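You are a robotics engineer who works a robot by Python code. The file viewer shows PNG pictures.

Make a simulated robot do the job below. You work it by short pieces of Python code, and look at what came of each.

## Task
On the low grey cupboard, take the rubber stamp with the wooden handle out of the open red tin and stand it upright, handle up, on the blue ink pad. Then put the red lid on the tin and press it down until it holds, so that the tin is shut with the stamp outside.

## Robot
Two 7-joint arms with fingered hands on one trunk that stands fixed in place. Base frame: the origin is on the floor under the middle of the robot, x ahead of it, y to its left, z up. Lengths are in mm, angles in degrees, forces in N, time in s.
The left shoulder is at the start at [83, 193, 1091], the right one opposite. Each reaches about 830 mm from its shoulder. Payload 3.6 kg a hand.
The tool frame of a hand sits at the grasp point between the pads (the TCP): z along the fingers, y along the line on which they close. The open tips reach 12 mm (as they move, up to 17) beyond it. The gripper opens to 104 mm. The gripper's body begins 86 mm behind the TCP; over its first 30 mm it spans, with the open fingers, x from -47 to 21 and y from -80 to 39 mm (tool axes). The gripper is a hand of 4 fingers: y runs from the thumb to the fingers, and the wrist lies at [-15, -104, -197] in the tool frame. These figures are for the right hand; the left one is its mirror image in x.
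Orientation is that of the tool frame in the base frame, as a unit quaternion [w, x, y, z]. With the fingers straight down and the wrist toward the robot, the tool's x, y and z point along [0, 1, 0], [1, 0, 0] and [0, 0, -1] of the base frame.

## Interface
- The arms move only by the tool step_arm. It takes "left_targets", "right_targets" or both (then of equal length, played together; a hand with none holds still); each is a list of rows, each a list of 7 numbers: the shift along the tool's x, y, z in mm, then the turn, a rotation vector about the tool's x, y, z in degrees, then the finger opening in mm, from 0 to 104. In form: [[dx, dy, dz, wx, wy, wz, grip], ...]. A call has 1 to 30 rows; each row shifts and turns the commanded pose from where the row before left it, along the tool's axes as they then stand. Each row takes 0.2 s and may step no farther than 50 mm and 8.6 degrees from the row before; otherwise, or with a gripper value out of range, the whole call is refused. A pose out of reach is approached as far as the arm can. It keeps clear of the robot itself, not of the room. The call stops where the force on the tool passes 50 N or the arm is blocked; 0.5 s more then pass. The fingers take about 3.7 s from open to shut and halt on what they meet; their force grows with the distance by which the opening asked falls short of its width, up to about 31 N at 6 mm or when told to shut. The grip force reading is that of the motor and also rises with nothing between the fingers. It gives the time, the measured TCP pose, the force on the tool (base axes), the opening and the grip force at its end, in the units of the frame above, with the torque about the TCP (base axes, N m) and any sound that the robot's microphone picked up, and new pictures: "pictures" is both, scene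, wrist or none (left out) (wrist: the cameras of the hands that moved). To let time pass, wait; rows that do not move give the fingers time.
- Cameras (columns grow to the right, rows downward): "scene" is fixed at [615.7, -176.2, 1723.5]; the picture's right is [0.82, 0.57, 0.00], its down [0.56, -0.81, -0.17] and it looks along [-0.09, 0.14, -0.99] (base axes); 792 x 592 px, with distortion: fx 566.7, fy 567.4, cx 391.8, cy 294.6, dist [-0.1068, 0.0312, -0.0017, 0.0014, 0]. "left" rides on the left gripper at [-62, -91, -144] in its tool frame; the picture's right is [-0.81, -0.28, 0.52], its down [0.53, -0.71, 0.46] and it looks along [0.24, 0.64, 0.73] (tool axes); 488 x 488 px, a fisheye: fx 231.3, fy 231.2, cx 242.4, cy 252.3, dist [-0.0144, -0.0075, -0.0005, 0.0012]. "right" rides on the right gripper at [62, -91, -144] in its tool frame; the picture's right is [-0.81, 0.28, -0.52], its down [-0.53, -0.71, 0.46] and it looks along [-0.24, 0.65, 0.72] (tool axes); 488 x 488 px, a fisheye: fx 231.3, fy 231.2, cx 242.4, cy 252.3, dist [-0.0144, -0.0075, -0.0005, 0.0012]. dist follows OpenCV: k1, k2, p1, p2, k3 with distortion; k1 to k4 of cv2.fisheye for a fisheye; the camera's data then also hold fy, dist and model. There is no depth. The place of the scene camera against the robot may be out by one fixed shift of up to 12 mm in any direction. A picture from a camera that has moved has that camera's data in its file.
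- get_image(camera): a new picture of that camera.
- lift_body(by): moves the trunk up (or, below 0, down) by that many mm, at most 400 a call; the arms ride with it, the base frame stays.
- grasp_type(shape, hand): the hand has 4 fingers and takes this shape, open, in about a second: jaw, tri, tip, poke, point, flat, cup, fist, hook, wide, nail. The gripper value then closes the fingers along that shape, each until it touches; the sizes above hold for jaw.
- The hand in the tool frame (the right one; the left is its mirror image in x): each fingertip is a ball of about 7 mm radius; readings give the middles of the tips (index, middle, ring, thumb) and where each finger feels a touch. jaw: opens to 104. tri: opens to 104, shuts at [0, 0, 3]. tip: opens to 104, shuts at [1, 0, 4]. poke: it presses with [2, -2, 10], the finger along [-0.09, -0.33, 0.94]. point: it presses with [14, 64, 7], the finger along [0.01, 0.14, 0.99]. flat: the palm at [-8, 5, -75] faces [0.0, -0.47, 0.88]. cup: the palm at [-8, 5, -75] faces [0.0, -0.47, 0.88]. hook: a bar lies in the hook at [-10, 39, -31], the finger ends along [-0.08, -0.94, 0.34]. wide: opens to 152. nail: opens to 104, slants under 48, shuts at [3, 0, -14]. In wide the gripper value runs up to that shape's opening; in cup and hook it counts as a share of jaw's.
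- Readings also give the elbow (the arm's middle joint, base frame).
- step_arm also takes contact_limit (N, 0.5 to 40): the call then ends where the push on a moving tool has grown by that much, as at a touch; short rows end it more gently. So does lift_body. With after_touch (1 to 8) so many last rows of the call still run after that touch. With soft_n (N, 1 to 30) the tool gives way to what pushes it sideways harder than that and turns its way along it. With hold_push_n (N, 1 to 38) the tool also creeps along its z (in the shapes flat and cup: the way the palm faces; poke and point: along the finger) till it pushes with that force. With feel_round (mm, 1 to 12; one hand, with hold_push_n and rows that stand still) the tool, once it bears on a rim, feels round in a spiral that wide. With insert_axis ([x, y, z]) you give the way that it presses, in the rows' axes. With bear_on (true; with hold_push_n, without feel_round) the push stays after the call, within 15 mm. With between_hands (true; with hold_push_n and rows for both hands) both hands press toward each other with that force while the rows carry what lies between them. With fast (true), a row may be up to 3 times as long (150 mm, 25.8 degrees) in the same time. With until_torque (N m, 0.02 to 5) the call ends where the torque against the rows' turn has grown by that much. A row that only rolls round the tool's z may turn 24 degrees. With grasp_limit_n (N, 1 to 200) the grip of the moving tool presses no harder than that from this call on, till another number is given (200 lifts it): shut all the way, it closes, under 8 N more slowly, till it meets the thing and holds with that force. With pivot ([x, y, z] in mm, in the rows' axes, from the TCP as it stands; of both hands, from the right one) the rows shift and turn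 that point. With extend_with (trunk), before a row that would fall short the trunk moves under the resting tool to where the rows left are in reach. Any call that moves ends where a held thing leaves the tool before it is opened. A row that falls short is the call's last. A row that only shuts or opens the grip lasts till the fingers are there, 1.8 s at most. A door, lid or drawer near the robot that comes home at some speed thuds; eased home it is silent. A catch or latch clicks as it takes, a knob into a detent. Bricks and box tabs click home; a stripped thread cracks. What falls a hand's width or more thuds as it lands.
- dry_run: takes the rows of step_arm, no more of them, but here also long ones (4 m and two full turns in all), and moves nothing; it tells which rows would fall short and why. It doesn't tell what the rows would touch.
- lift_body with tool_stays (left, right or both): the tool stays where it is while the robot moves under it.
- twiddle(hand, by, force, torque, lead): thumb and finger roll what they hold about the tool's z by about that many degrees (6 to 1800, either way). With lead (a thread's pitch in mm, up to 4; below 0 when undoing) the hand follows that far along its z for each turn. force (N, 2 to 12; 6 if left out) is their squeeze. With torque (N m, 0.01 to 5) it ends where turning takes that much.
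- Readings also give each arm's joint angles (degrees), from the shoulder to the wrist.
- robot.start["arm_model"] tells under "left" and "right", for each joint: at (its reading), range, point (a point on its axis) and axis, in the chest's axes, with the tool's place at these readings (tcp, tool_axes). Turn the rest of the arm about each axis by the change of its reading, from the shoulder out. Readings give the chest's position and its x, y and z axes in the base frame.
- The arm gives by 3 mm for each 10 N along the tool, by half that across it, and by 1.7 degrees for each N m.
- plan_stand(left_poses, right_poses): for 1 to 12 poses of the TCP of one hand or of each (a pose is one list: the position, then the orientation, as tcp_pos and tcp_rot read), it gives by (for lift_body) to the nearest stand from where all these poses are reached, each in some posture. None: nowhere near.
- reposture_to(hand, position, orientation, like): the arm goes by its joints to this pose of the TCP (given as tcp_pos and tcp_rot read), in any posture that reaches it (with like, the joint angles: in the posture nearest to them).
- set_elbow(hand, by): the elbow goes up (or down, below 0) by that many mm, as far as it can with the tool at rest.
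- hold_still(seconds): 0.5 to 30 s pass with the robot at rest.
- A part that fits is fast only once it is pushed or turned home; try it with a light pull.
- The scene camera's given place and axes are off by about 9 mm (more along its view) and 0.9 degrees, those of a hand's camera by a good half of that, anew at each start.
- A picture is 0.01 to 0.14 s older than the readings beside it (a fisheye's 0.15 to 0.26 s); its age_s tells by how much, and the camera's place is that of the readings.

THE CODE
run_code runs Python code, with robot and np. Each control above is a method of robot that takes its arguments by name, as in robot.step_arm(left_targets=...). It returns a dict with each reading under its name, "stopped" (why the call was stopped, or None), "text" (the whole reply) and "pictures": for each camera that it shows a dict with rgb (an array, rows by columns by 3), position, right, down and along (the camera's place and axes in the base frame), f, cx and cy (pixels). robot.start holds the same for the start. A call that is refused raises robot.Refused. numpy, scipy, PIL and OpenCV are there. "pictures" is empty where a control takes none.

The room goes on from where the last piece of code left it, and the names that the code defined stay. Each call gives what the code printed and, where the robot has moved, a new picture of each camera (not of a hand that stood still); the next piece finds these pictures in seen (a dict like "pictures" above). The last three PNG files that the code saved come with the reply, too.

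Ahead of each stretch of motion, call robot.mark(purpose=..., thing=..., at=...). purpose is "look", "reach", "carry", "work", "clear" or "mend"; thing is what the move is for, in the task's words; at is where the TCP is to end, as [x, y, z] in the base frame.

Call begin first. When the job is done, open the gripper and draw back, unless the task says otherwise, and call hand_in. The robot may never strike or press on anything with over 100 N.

Request:
begin()

```text
The code runs in /workdir/runs/start0.
clock: 0.0
left_tcp_pos: [470.8, 55.4, 1093.6]
left_tcp_rot: [0.0, 0.707, 0.707, 0.0]
left_wrist_force: [0.4, -0.3, -0.4]
left_moment: [0.0, 0.03, -0.02]
left_finger_gap: 103.9
left_grasp_force: 0.1
left_shape: jaw
left_fingertips: [[-5.8, 57.3, 3.6], [11.6, 58.2, 3.8], [28.6, 60.5, 0.1], [-0.4, -59.1, 1.9]]
left_joint angles: [134.0, 30.2, -61.5, 116.3, 75.1, -112.2, 77.5]
left_elbow: [357.4, 326.6, 1156.4]
right_tcp_pos: [413.6, -240.8, 1107.1]
right_tcp_rot: [0.0, 0.707, 0.707, 0.001]
right_wrist_force: [0.3, -0.9, -0.8]
right_moment: [-0.01, 0.04, 0.0]
right_finger_gap: 103.6
right_grasp_force: 0.1
right_shape: jaw
right_fingertips: [[5.5, 57.7, 2.0], [-10.5, 59.2, 4.6], [-28.4, 58.7, 0.2], [0.3, -59.3, 1.3]]
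right_joint angles: [35.6, 120.6, 31.4, 128.0, -73.9, 69.6, -128.0]
right_elbow: [99.4, -455.1, 1261.8]
trunk travel left (down, up): [-322.0, 215.0]
chest position: [67.5, -0.2, 1101.2]
chest axes: [[0.8371, 0.0, -0.547], [0.0, 1.0, 0.0], [0.547, 0.0, 0.8371]]
at 0 s; pictures: scene, right, left
```

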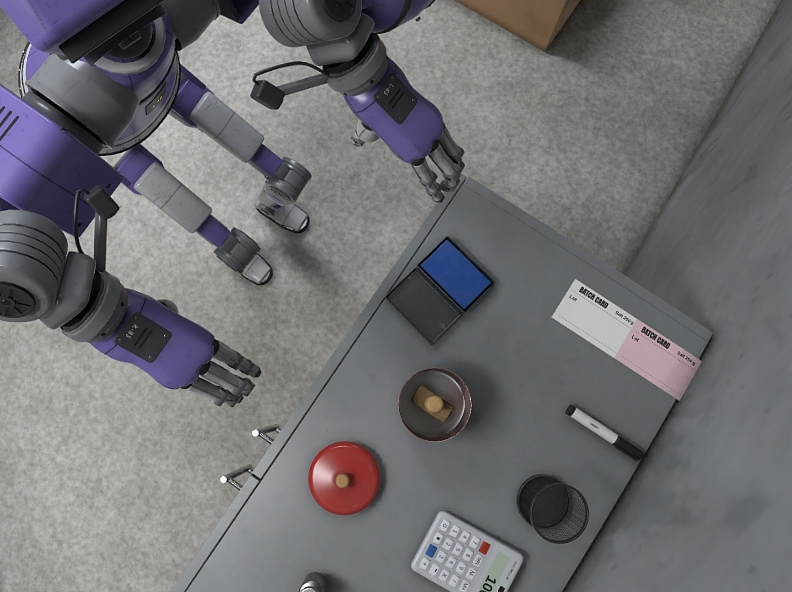

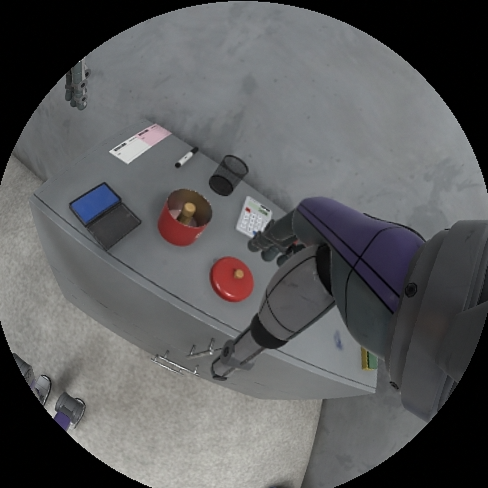

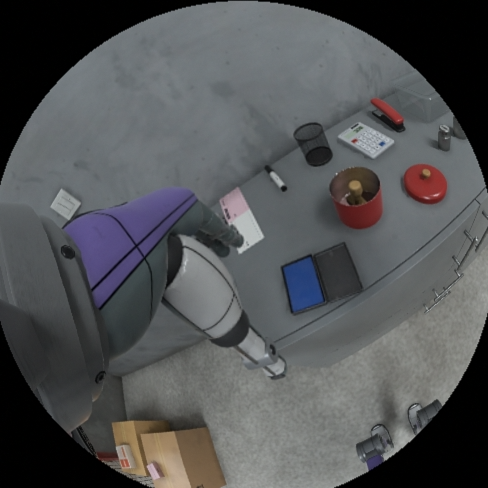

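```python
import cv2, json
from PIL import Image
S=robot.start
print(S.keys())
for k,p in S['pictures'].items():
    print(k,{a:b for a,b in p.items() if a!='rgb'})
print(S['arm_model'])
def crop(p,box,sc,name):
    im=Image.fromarray(p['rgb']).crop(box); im=im.resize((im.width*sc,im.height*sc),Image.BICUBIC); im.save(name)
P0=S['pictures']
crop(P0['scene'],(290,220,520,530),4,'a.png')
crop(P0['right'],(55,160,275,320),5,'b.png')
crop(P0['left'],(265,140,465,330),5,'c.png')
```

```text
dict_keys(['stopped', 'text', 'clock', 'left_tcp_pos', 'left_tcp_rot', 'left_wrist_force', 'left_moment', 'left_finger_gap', 'left_grasp_force', 'left_shape', 'left_fingertips', 'left_joint angles', 'left_elbow', 'right_tcp_pos', 'right_tcp_rot', 'right_wrist_force', 'right_moment', 'right_finger_gap', 'right_grasp_force', 'right_shape', 'right_fingertips', 'right_joint angles', 'right_elbow', 'trunk travel left (down, up)', 'chest position', 'chest axes', 'pictures', 'arm_model'])
scene {'position': array([ 615.7, -176.2, 1723.5]), 'right': array([0.8234, 0.5674, 0.    ]), 'down': array([ 0.5596, -0.8121, -0.1657]), 'along': array([-0.094 ,  0.1365, -0.9862]), 'f': 566.7, 'cx': 391.8, 'cy': 294.6, 'fy': 567.4, 'dist': array([-0.1068,  0.0312, -0.0017,  0.0014,  0.    ]), 'model': 'radial', 'age_s': 0.086}
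right {'position': array([ 322.8, -178.9, 1249.5]), 'right': array([ 0.275 , -0.8107,  0.5168]), 'down': array([-0.7124, -0.5328, -0.4567]), 'along': array([ 0.6457, -0.2426, -0.7241]), 'f': 231.3, 'cx': 242.4, 'cy': 252.3, 'fy': 231.2, 'dist': array([-0.0144, -0.0075, -0.0005,  0.0012]), 'model': 'fisheye', 'age_s': 0.222}
left {'position': array([ 378.7,   -4.8, 1236.9]), 'right': array([-0.2755, -0.8105, -0.5169]), 'down': array([-0.7146,  0.5323, -0.4539]), 'along': array([ 0.643 ,  0.2443, -0.7259]), 'f': 231.3, 'cx': 242.4, 'cy': 252.3, 'fy': 231.2, 'dist': array([-0.0144, -0.0075, -0.0005,  0.0012]), 'model': 'fisheye', 'age_s': 0.203}
{'left': {'at': [133.98, 30.19, -61.49, 116.29, 75.11, -112.22, 77.51], 'range': [[-66.0, 170.0], [-23.0, 147.0], [-147.0, 147.0], [2.0, 144.0], [-164.0, 164.0], [-115.0, 115.0], [-172.0, 172.0]], 'point': [[20.0, 124.6, 0.0], [20.0, 192.6, 0.0], [78.2, 239.7, 56.2], [213.6, 327.4, 206.2], [203.2, 247.4, 259.6], [146.9, 70.4, 321.7], [198.6, 70.4, 303.0]], 'axis': [[0.0, -1.0, 0.0], [-0.6945, 0.0, 0.7195], [-0.6219, -0.5029, -0.6002], [0.783, -0.4126, -0.4656], [0.2876, 0.9037, -0.3172], [-0.3319, -0.2166, -0.9181], [-0.9404, 0.0001, 0.3399]], 'slides': [False, False, False, False, False, False, False], 'tcp': [342.2, 55.4, 213.6], 'tool_axes': [[0.0, 1.0, -0.0004], [0.8375, 0.0002, 0.5465], [0.5465, -0.0003, -0.8375]]}, 'right': {'at': [35.62, 120.64, 31.4, 127.95, -73.87, 69.56, -128.02], 'range': [[-66.0, 170.0], [-23.0, 147.0], [-147.0, 147.0], [2.0, 144.0], [-164.0, 164.0], [-115.0, 115.0], [-172.0, 172.0]], 'point': [[20.0, -124.6, 0.0], [20.0, -192.6, 0.0], [-7.8, -273.1, 38.8], [-60.0, -453.3, 154.4], [-10.8, -400.3, 218.5], [91.8, -255.7, 301.6], [143.6, -255.6, 283.0]], 'axis': [[0.0, -1.0, 0.0], [-0.8129, 0.0, -0.5824], [-0.2968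, -0.8604, 0.4143], [-0.8512, 0.435, 0.2936], [0.5238, 0.7385, 0.4246], [-0.2674, 0.6158, -0.7411], [0.9408, 0.0006, -0.339]], 'slides': [False, False, False, False, False, False, False], 'tcp': [287.2, -240.5, 193.7], 'tool_axes': [[-0.0006, 1.0, -0.0001], [0.8369, 0.0006, 0.5473], [0.5473, 0.0003, -0.8369]]}}
at 0 s; pictures: a.png, b.png, c.png
```

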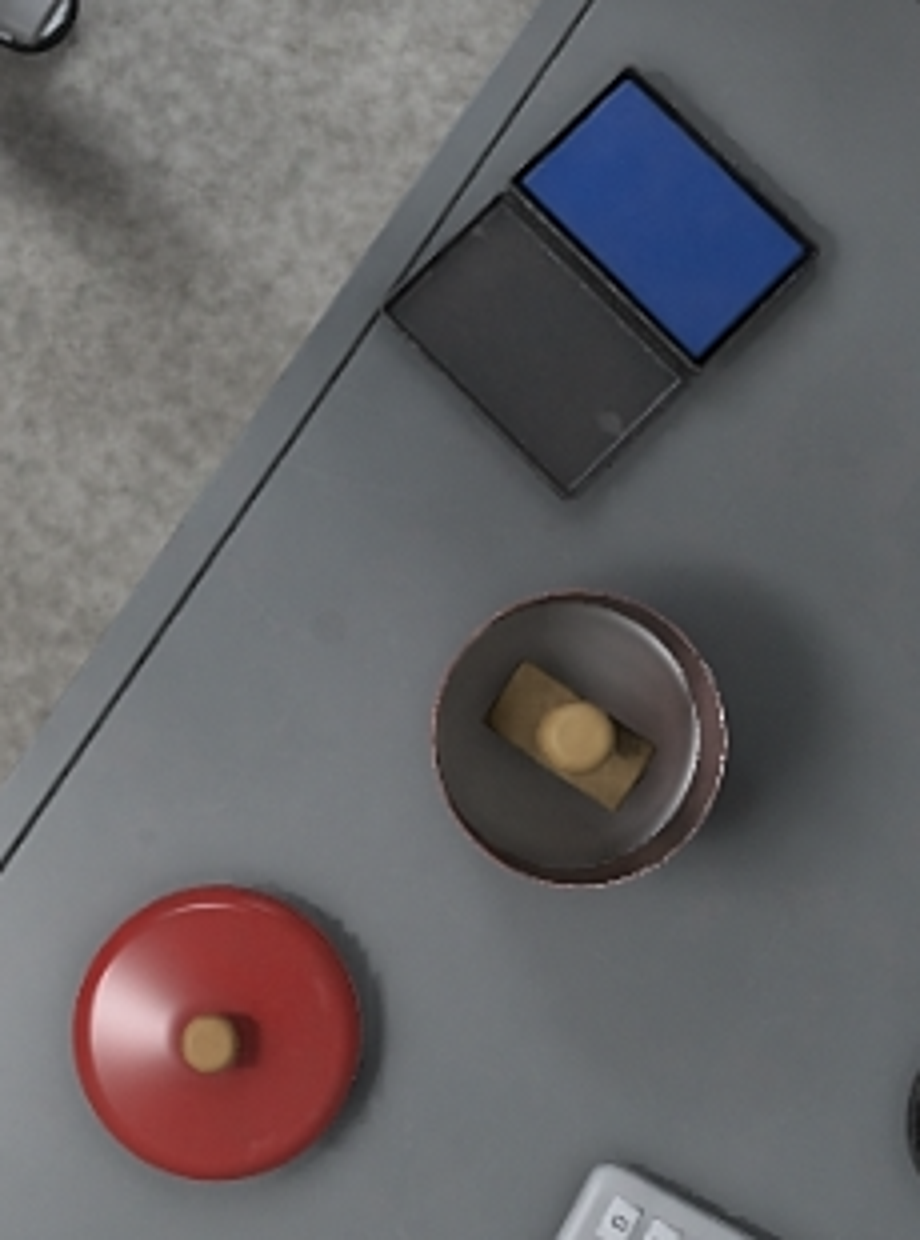

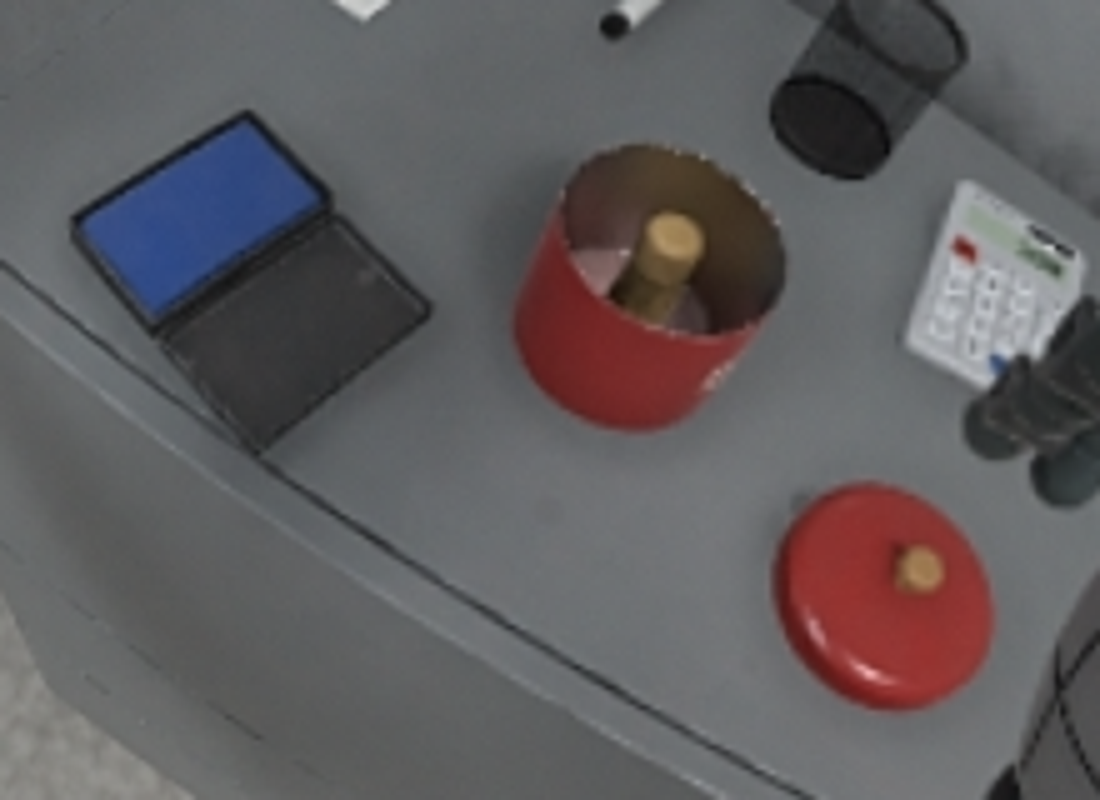

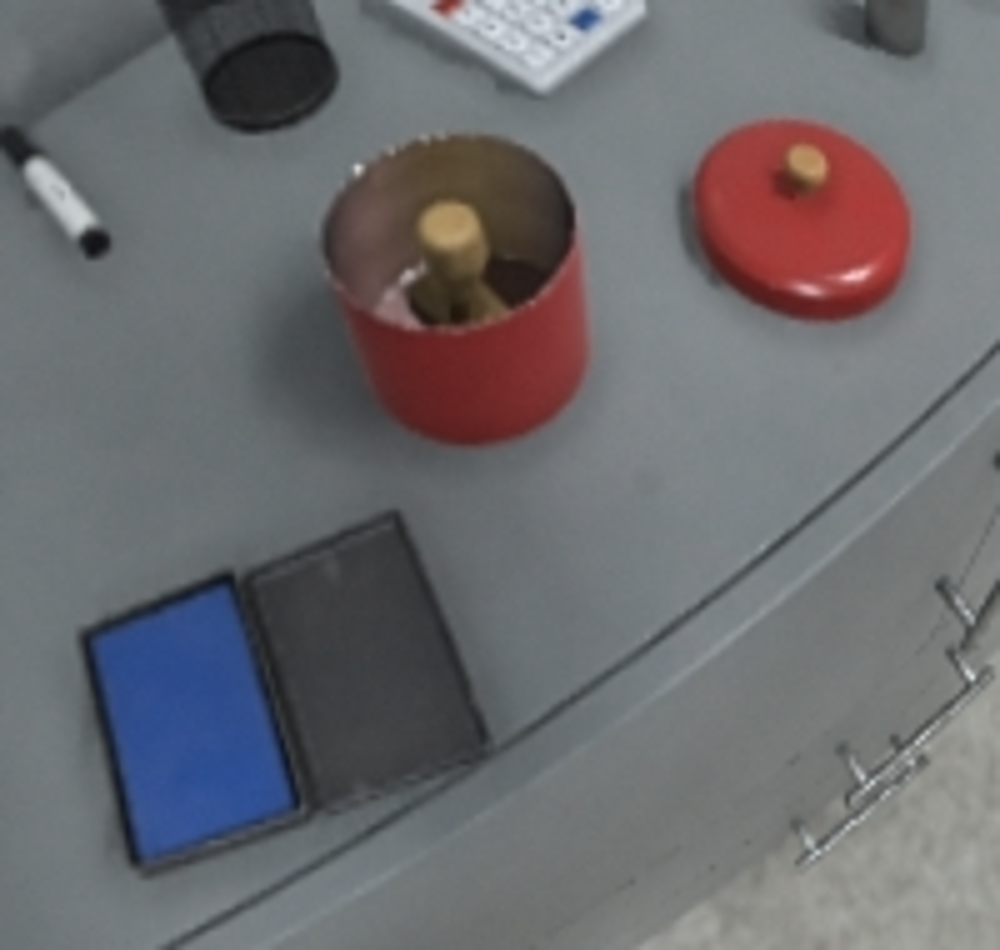

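```python
from scipy.spatial.transform import Rotation as Rot
from scipy.optimize import least_squares
np.set_printoptions(precision=2,suppress=True,linewidth=150)
def Kof(p): return np.array([[p['f'],0,p['cx']],[0,p['fy'],p['cy']],[0,0,1.]])
def Rc(p): return np.stack([p['right'],p['down'],p['along']],1)
def ray(p,uv):
    uv=np.array(uv,float).reshape(-1,1,2)
    if p['model']=='fisheye': n=cv2.fisheye.undistortPoints(uv,Kof(p),np.array(p['dist'],float))
    else: n=cv2.undistortPoints(uv,Kof(p),np.array(p['dist'],float))
    n=n.reshape(-1,2); d=np.c_[n,np.ones(len(n))]@Rc(p).T
    d/=np.linalg.norm(d,axis=1)[:,None]
    return d if len(d)>1 else d[0]
def proj(p,X):
    X=np.array(X,float).reshape(-1,3); c=(X-p['position'])@Rc(p)
    if p['model']=='fisheye':
        r=np.hypot(c[:,0],c[:,1]); th=np.arctan2(r,c[:,2]); k=p['dist']
        td=th*(1+k[0]*th**2+k[1]*th**4+k[2]*th**6+k[3]*th**8)
        uv=np.c_[p['f']*td*c[:,0]/r+p['cx'],p['fy']*td*c[:,1]/r+p['cy']]
    else:
        uv=cv2.projectPoints(c,np.zeros(3),np.zeros(3),Kof(p),np.array(p['dist'],float))[0].reshape(-1,2)
    return uv if len(uv)>1 else uv[0]
def tri(obs):
    A=np.zeros((3,3));b=np.zeros(3)
    for p,uv in obs:
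        d=ray(p,uv);M=np.eye(3)-np.outer(d,d);A+=M;b+=M@p['position']
    X=np.linalg.solve(A,b)
    return X,[np.linalg.norm(np.cross(X-p['position'],ray(p,uv))) for p,uv in obs]
def onz(p,uv,z):
    d=ray(p,uv); d=np.atleast_2d(d); X=p['position']+d*((z-p['position'][2])/d[:,2])[:,None]
    return X if len(X)>1 else X[0]
def un(xy,box,sc): return (box[0]+(xy[0]+.5)/sc-.5,box[1]+(xy[1]+.5)/sc-.5)
us=lambda x,y:un((x,y),(290,220),4); ur=lambda x,y:un((x,y),(55,160),5); ul=lambda x,y:un((x,y),(265,140),5)
pts={'stamp':(us(580,736),ur(675,235),ul(450,224)),
'knob':(us(209,1045),ur(922,568),ul(807,160)),
'padA':(us(629,79),ur(78,226),ul(143,860)),
'padB':(us(806,250),ur(245,121),ul(91,640)),
'padC':(us(698,359),ur(320,202),ul(226,583)),
'padD':(us(522,184),ur(154,317),ul(295,807)),
'coverE':(us(385,310),ur(261,452),ul(490,747)),
'coverF':(us(567,496),ur(433,310),ul(397,512)),
}
for k,(a,b,c) in pts.items():
    print(k,*tri([(P0['scene'],a),(P0['right'],b),(P0['left'],c)]),'| RL',tri([(P0['right'],b),(P0['left'],c)])[0])
```

```text
stamp [ 676.86 -155.79  885.24] [np.float64(2.574675798980248), np.float64(5.094395398666165), np.float64(3.1751355908744907)] | RL [ 663.39 -152.37  899.01]
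knob [ 628.56 -331.26  844.33] [np.float64(3.0473542070872623), np.float64(6.007282955222534), np.float64(5.296165091099666)] | RL [ 612.64 -318.55  865.05]
padA [549.27  82.35 815.43] [np.float64(5.354492435984526), np.float64(4.553253897170399), np.float64(0.9626419581953917)] | RL [543.81  80.98 825.63]
padB [649.82  62.65 815.59] [np.float64(4.19106905549922), np.float64(3.862889156833484), np.float64(0.573650466693861)] | RL [643.87  61.96 823.66]
padC [638.01   0.42 813.81] [np.float64(4.308672423638286), np.float64(5.046013882870733), np.float64(1.2533058127472232)] | RL [630.32   0.3  824.69]
padD [537.58  20.64 812.86] [np.float64(5.069477873889313), np.float64(4.918382546258315), np.float64(0.8439698748834457)] | RL [531.48  19.97 825.16]
coverE [519.97 -55.1  803.16] [np.float64(3.5527921562277713), np.float64(4.352942983923893), np.float64(2.3081090813303073)] | RL [513.39 -54.85 817.77]
coverF [625.27 -77.04 809.53] [np.float64(2.7925815279778177), np.float64(4.116600489759482), np.float64(1.5000420940691854)] | RL [617.12 -76.14 821.5 ]
at 0 s; pictures: none, as the robot has not moved
```

```python
def avgimg(cam,n=6):
    L=[robot.get_image(camera=cam) for _ in range(n)]
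    p=dict(L[-1]['pictures'][cam]); p['rgb']=np.mean([l['pictures'][cam]['rgb'].astype(float) for l in L],0).round().astype(np.uint8); return p
A0={c:avgimg(c) for c in ['scene','right','left']}
for c in A0: print(A0[c]['position'],A0[c]['along'])
crop(A0['scene'],(400,260,730,592),4,'a.png')
crop(A0['right'],(95,110,295,260),6,'b.png')
crop(A0['left'],(205,95,425,265),6,'c.png')
```

```text
[ 615.7 -176.2 1723.5] [-0.09  0.14 -0.99]
[ 322.8 -178.9 1249.5] [ 0.65 -0.24 -0.72]
[ 378.7   -4.8 1236.9] [ 0.64  0.24 -0.73]
at 0 s; pictures: a.png, b.png, c.png
```

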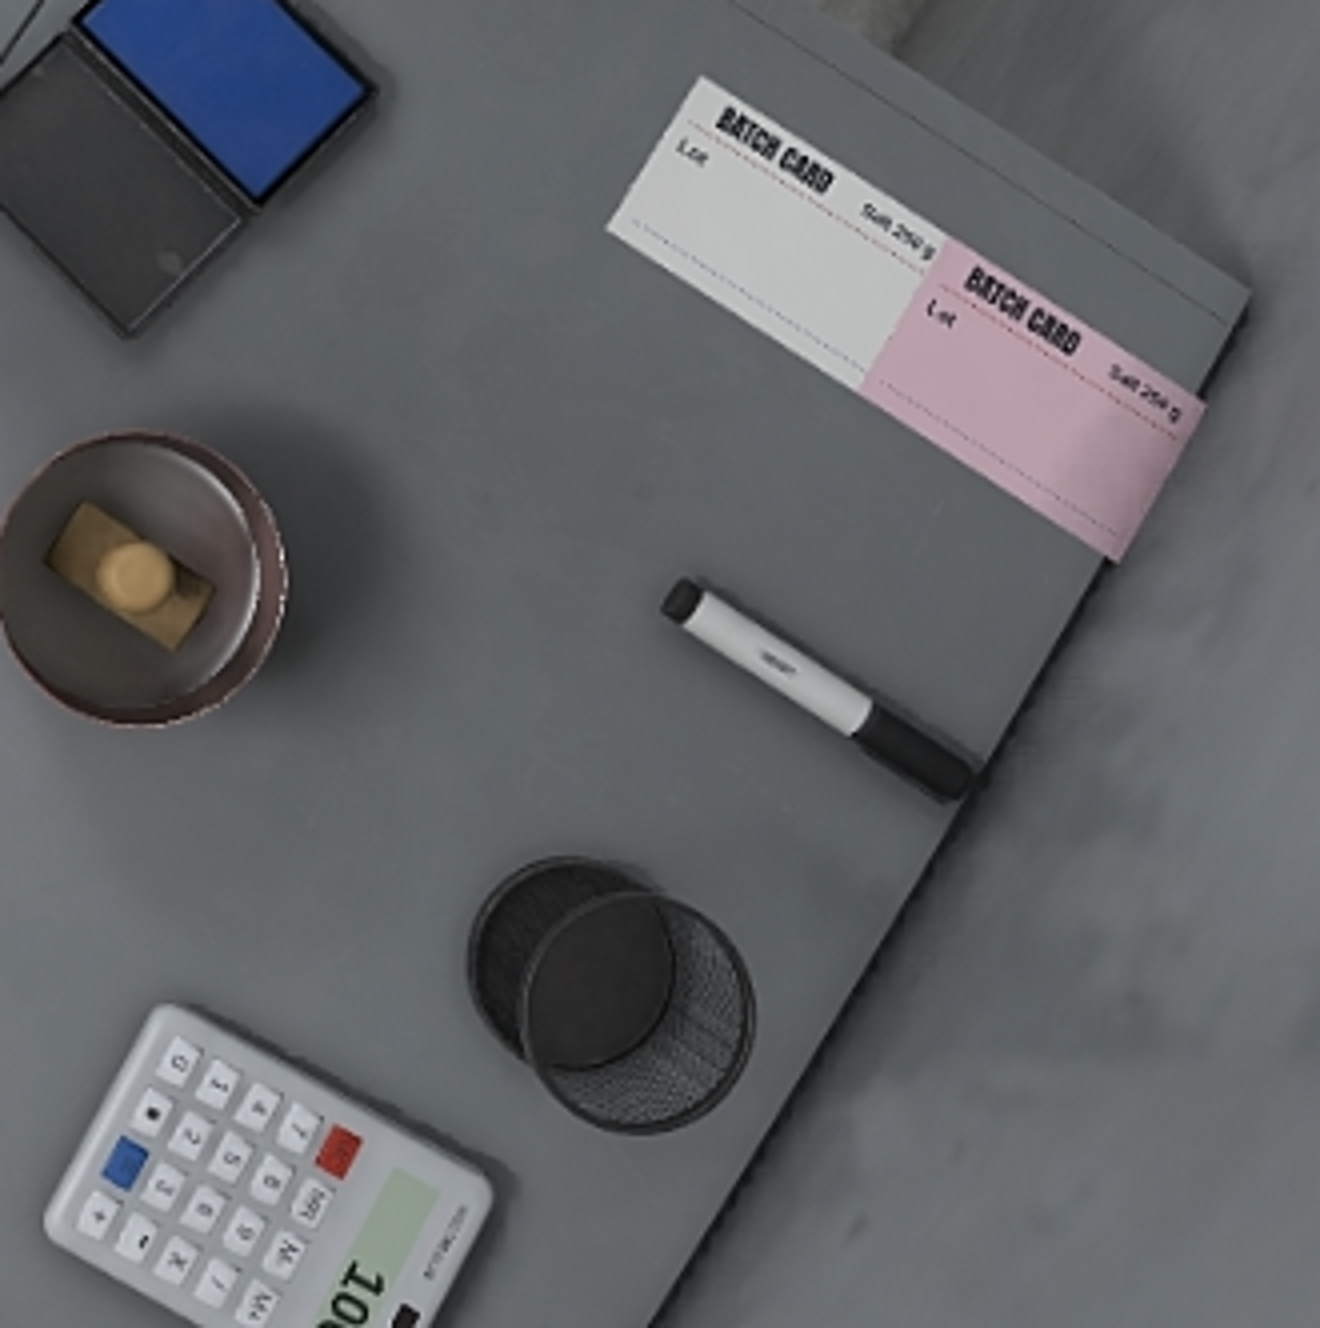

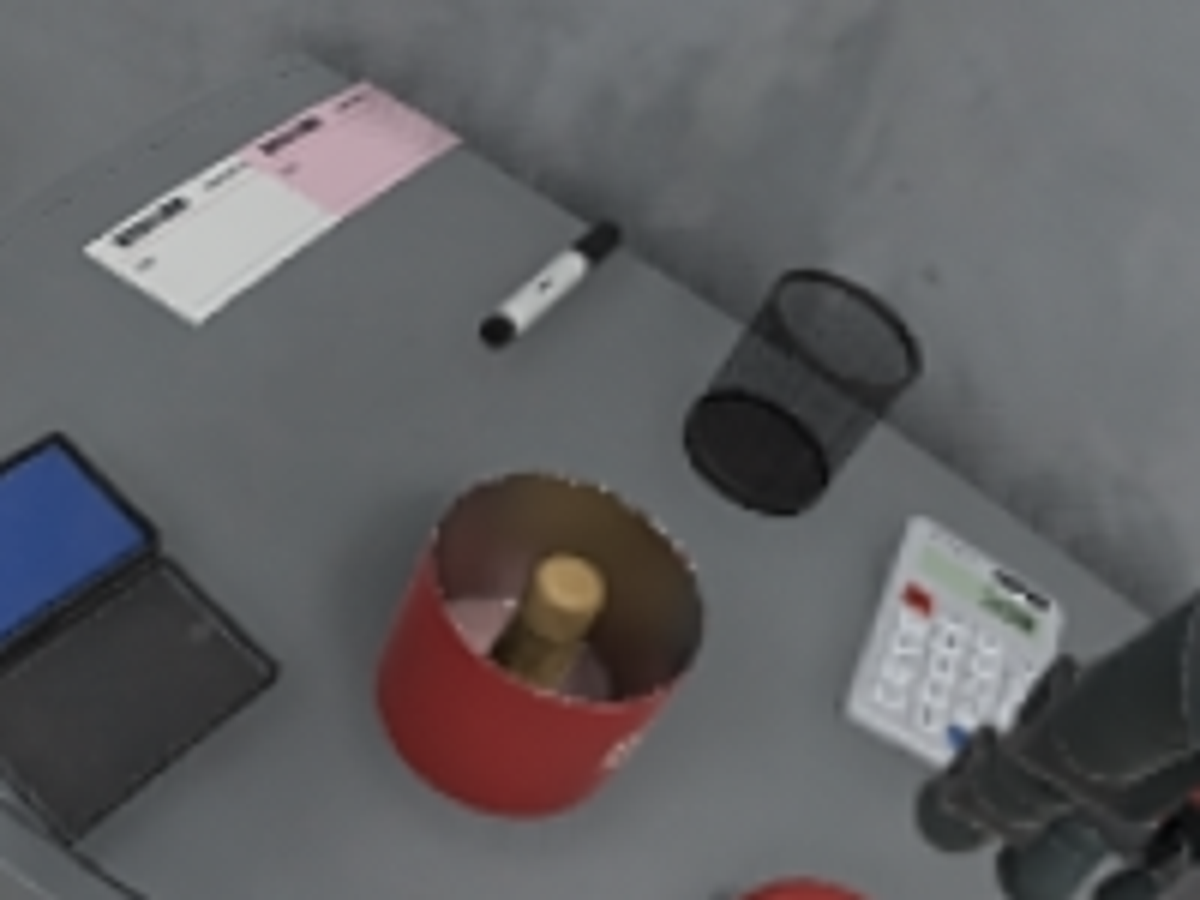

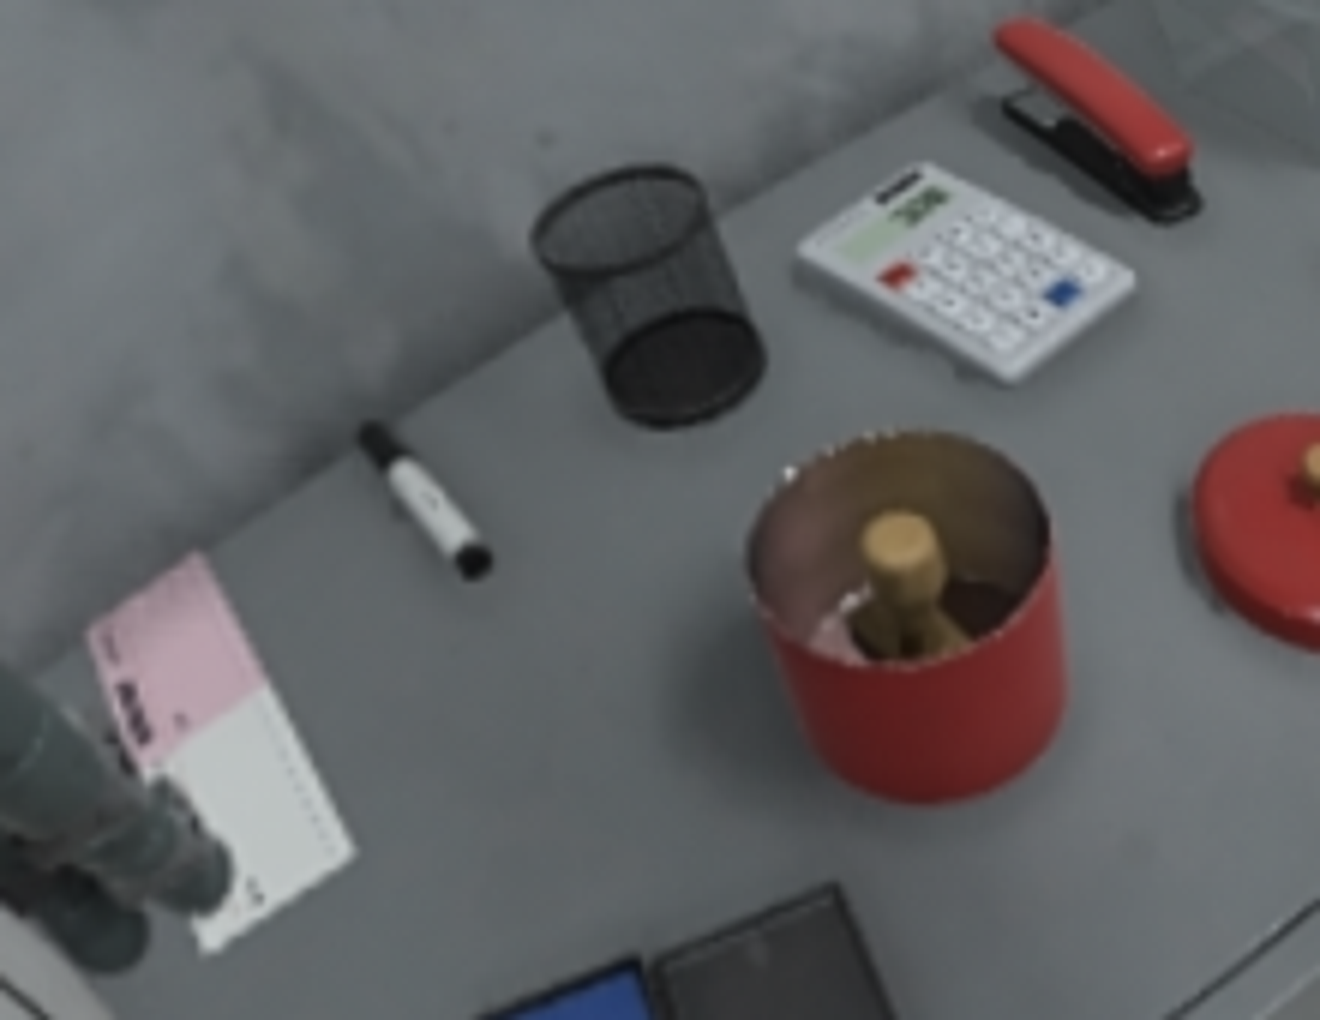

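```python
from PIL import ImageDraw
def Rq(q): return Rot.from_quat([q[1],q[2],q[3],q[0]]).as_matrix()
def pose(r,h): return np.array(r[h+'_tcp_pos'],float),Rq(r[h+'_tcp_rot'])
def tipsW(r,h):
    p,R=pose(r,h); return p+np.array(r[h+'_fingertips'])@R.T
def over(p,box,sc,name,pts=(),lines=(),gain=1.0):
    rgb=np.clip(255*(p['rgb']/255.)**(1/gain),0,255).astype(np.uint8)
    im=Image.fromarray(rgb).crop(box); im=im.resize((im.width*sc,im.height*sc),Image.BICUBIC); d=ImageDraw.Draw(im)
    f=lambda uv:((uv[0]-box[0]+.5)*sc-.5,(uv[1]-box[1]+.5)*sc-.5)
    for X in pts:
        x,y=f(proj(p,X)); d.ellipse([x-3,y-3,x+3,y+3],fill=(0,255,0))
    for L in lines:
        d.line([f(u) for u in proj(p,L)],fill=(0,255,255),width=1)
    if name: im.save(name)
    return im
T=np.r_[tipsW(S,'left'),tipsW(S,'right')]
def side(ims,name):
    W=sum(i.width for i in ims);H=max(i.height for i in ims);o=Image.new('RGB',(W,H));x=0
    for i in ims:o.paste(i,(x,0));x+=i.width
    o.save(name)
side([over(A0['scene'],(340,110,480,220),6,None,T,gain=1.5),over(A0['scene'],(180,330,280,430),6,None,T,gain=1.5)],'a.png')
side([over(A0['right'],(195,210,315,390),6,None,T,gain=1.5),over(A0['right'],(50,50,110,130),6,None,T,gain=1.5)],'b.png')
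over(A0['left'],(190,210,310,390),6,'c.png',T,gain=1.5)
```

```text
at 0 s; pictures: a.png, b.png, c.png
```

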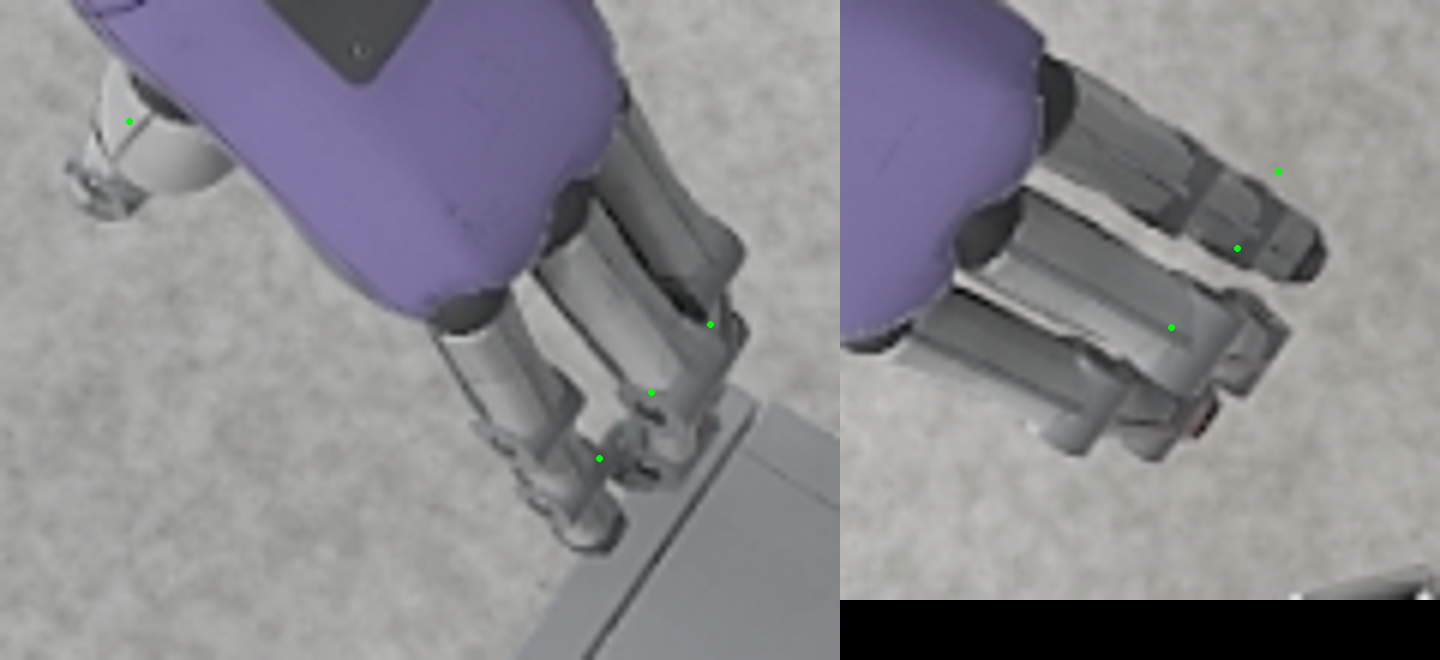

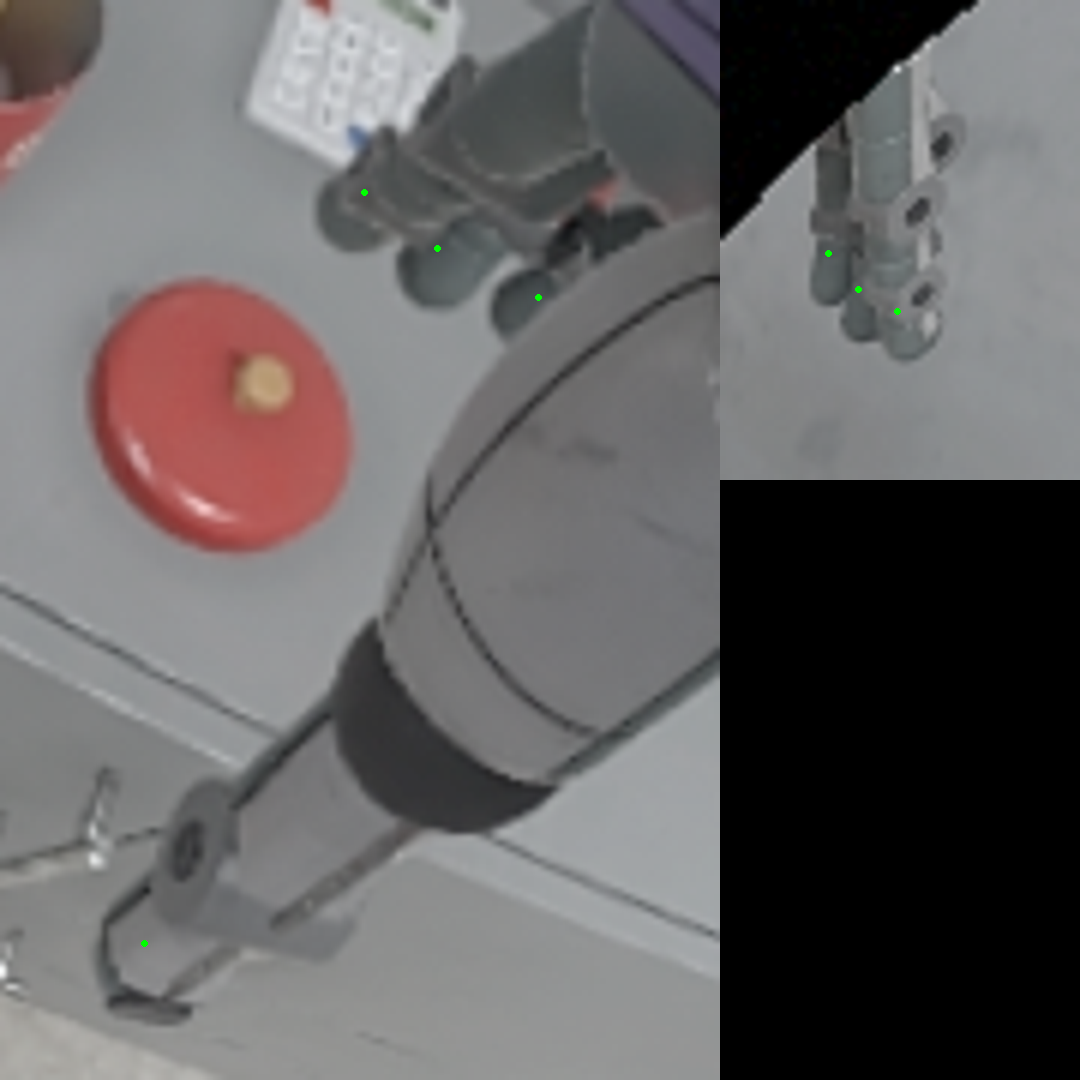

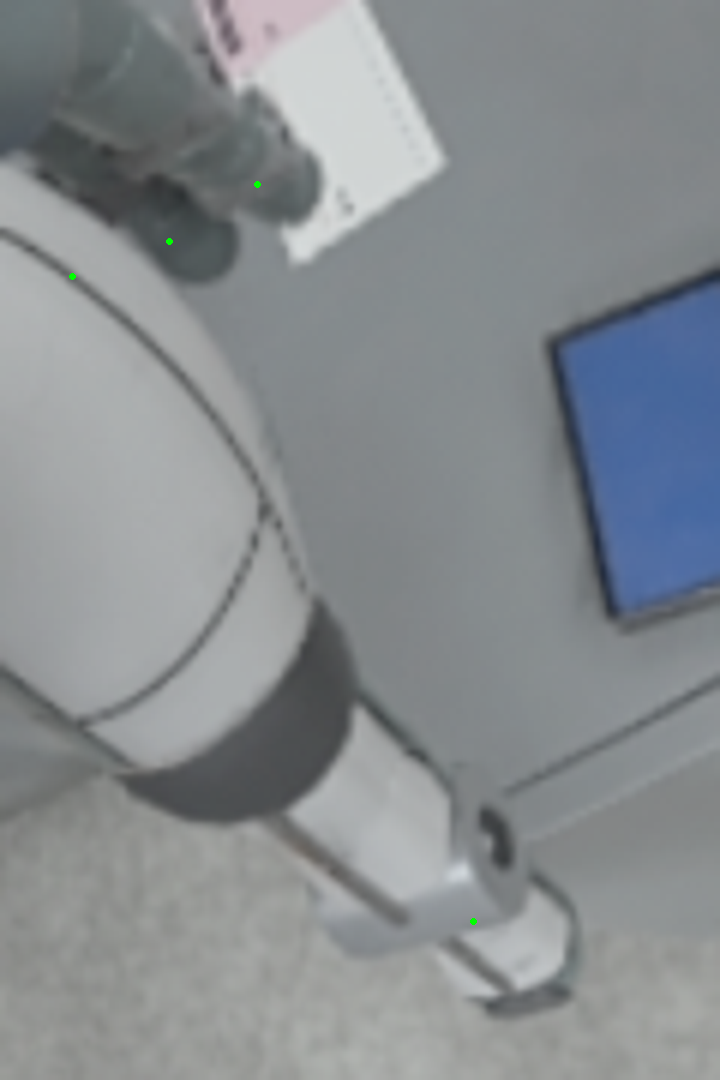

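```python
OBS=[] # (cam, pic, id or xyz, uv, sigma px)
for k,(a,b,c) in pts.items():
    sg=1.0 if k.startswith('cover') else 0.4
    OBS+= [('scene',A0['scene'],k,a,sg),('right',A0['right'],k,b,sg),('left',A0['left'],k,c,sg)]
us=lambda x,y:un((x,y),(400,260),4); ur=lambda x,y:un((x,y),(95,110),6); ul=lambda x,y:un((x,y),(205,95),6)
pts2={'c1':(us(703,75),ur(83,249),ul(206,955)),'c2':(us(606,229),ur(197,325),ul(356,852)),
'c3':(us(860,390),ur(338,218),ul(270,686)),'c4':(us(1118,562),ur(461,139),ul(197,551)),'c5':(us(1208,405),ur(366,81),ul(86,636)),
'red':(us(339,1151),ur(918,599),ul(897,274)),'blue':(us(125,1162),None,ul(1063,293)),
'cuptop':(us(639,1013),ur(848,332),ul(620,221))}
for k,v in pts2.items():
    for c,u in zip(['scene','right','left'],v):
        if u is not None: OBS.append((c,A0[c],k,u,0.4 if k!='cuptop' else 0.8))
TL,TR=tipsW(S,'left'),tipsW(S,'right')
for X,u in zip(TR,[(355,208),(440,268),(532,307)]): OBS.append(('right',A0['right'],X,un(u,(195,210),6),2.))
for X,u in zip(TL,[(190,333),(141,318),(110,282)]): OBS.append(('right',A0['right'],X,un(u,(50,50),6),2.))
for X,u in zip(TL,[(283,185),(198,243)]): OBS.append(('left',A0['left'],X,un(u,(190,210),6),2.))
OBS.append(('scene',A0['scene'],TL[0],un((590,520),(340,110),6),2.))
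OBS.append(('scene',A0['scene'],TR[0],un((1292-840,248),(180,330),6),2.))
CAL={c:np.zeros(6) for c in ['scene','right','left']}
def cal(c,p,v=None):
    v=CAL[c] if v is None else v
    q=dict(p); R=Rc(p); q['position']=p['position']+R@v[:3]; R2=R@Rot.from_rotvec(np.radians(v[3:])).as_matrix()
    q['right'],q['down'],q['along']=R2.T; return q
PLANES=[['padA','padB','padC','padD'],['c1','c2','c3','c4','c5']]
def BA():
    ids=sorted({o[2] for o in OBS if isinstance(o[2],str)})
    X0=np.array([tri([(o[1],o[3]) for o in OBS if isinstance(o[2],str) and o[2]==k])[0] for k in ids])
    cams=['scene','right','left']
    def res(x):
        V={c:x[6*i:6*i+6] for i,c in enumerate(cams)}; X=dict(zip(ids,x[18:].reshape(-1,3))); r=[]; cache={}
        for c,p,k,u,sg in OBS:
            if id(p) not in cache: cache[id(p)]=cal(c,p,V[c])
            r+=list((proj(cache[id(p)],X[k] if isinstance(k,str) else k)-u)/sg)
        r+=list(V['scene']/[8,8,11,.55,.55,.55])+list(V['right']/[3,3,4,.3,.3,.3])+list(V['left']/[3,3,4,.3,.3,.3])
        for pl in PLANES:
            z=np.array([X[k][2] for k in pl]); r+=list((z-z.mean())/0.3)
        return np.array(r)
    s=least_squares(res,np.r_[np.zeros(18),X0.ravel()],loss='soft_l1',f_scale=2)
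    sd=np.sqrt(np.diag(np.linalg.inv(s.jac.T@s.jac)))
    for i,c in enumerate(cams): CAL[c]=s.x[6*i:6*i+6]; print(c,CAL[c],sd[6*i:6*i+6])
    W=dict(zip(ids,s.x[18:].reshape(-1,3)))
    for k,e in zip(ids,sd[18:].reshape(-1,3)): print(k,W[k],e)
    print('rms',np.sqrt(np.mean(s.fun**2)),'max',np.abs(s.fun).max())
    return W
W=BA()
```

```text
scene [ 0.44 -5.96  0.93  0.53 -0.08  0.64] [4.18 4.31 3.97 0.32 0.33 0.2 ]
right [ 0.3  -1.08 -4.88  0.43  0.11  0.11] [1.29 1.23 1.8  0.22 0.21 0.17]
left [-2.89  0.47  1.23  0.   -0.19  0.21] [1.39 1.33 1.75 0.2  0.21 0.19]
blue [ 789.95 -333.96  830.86] [3.98 2.58 4.58]
c1 [756.42 151.74 816.92] [3.72 2.7  4.42]
c2 [755.98  74.58 816.95] [3.66 2.16 4.42]
c3 [876.6   76.35 816.86] [4.73 2.38 4.43]
c4 [1002.17   75.95  816.89] [6.   2.67 4.44]
c5 [1002.92  152.05  816.85] [6.05 3.2  4.44]
coverE [515.02 -49.56 819.93] [2.3  1.69 5.41]
coverF [617.54 -71.42 826.12] [2.87 1.67 5.03]
cuptop [ 896.47 -179.08  910.42] [4.69 1.94 4.15]
knob [ 619.6  -319.33  859.51] [2.54 2.06 3.58]
padA [545.05  85.01 829.44] [2.12 1.95 3.89]
padB [643.38  65.32 829.48] [2.74 1.89 3.89]
padC [630.88   3.9  829.43] [2.63 1.55 3.88]
padD [532.71  24.02 829.38] [2.02 1.58 3.89]
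red [ 854.39 -285.09  834.72] [4.49 2.29 4.32]
stamp [ 668.24 -148.82  898.36] [2.57 1.23 3.09]
rms 0.46119189347907635 max 1.55924547555216
at 0 s; pictures: none, as the robot has not moved
```

```python
C0={c:cal(c,A0[c]) for c in A0}
def circ(c,r,z,n=90):
    t=np.linspace(0,2*np.pi,n); return np.c_[c[0]+r*np.cos(t),c[1]+r*np.sin(t),np.full(n,z)]
def fitcirc(obs,x0):
    def res(x):
        return np.concatenate([np.linalg.norm(np.atleast_2d(onz(p,uv,x[2]))[:,:2]-x[:2],axis=1)-x[3] for p,uv in obs])
    s=least_squares(res,x0); return s.x,np.sqrt(np.mean(s.fun**2))
us1=lambda x,y:un((x,y),(290,220),4)
rimS=[us1(*u) for u in [(433,737),(727,740),(580,591),(580,885),(476,633),(684,636),(477,842),(684,842)]]
rimR=[ur(*u) for u in [(433,555),(525,473),(600,486),(680,550),(703,620),(660,692),(600,704),(520,682),(460,630)]]
rimL=[ul(*u) for u in [(749,560),(790,474),(900,430),(1000,455),(1051,530),(1020,610),(900,666),(800,645)]]
print(fitcirc([(C0['scene'],rimS),(C0['right'],rimR),(C0['left'],rimL)],[668,-148,900,54]))
B=onz(C0['scene'],[us1(*u) for u in [(525,661),(656,747),(616,811),(486,724)]],838);print(B,B.mean(0),np.linalg.norm(B[1]-B[0]),np.linalg.norm(B[2]-B[1]))
tin=fitcirc([(C0['scene'],rimS),(C0['right'],rimR),(C0['left'],rimL)],[668,-148,900,54])[0]
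st=W['stamp'];kn=W['knob']
L=[circ(tin,tin[3],tin[2]),circ(tin,tin[3],817),circ(st,13,st[2]),circ(st,13,st[2]-25),circ(kn,10,kn[2]),circ(kn,10,kn[2]-12),circ(kn,57,817),circ(kn,57,830)]
over(C0['scene'],(295,355,485,525),6,'a.png',lines=L,gain=1.3)
over(C0['right'],(150,180,265,310),9,'b.png',lines=L,gain=1.3)
over(C0['left'],(320,155,455,235),10,'c.png',lines=L,gain=1.3)
```

```text
(array([ 668.78, -148.84,  898.35,   52.23]), np.float64(0.6119470031231254))
[[ 639.02 -134.76  838.  ]
 [ 699.17 -134.11  838.  ]
 [ 699.68 -163.02  838.  ]
 [ 639.87 -163.26  838.  ]] [ 669.43 -148.79  838.  ] 60.15386140148155 28.91772428476739
at 0 s; pictures: a.png, b.png, c.png
```

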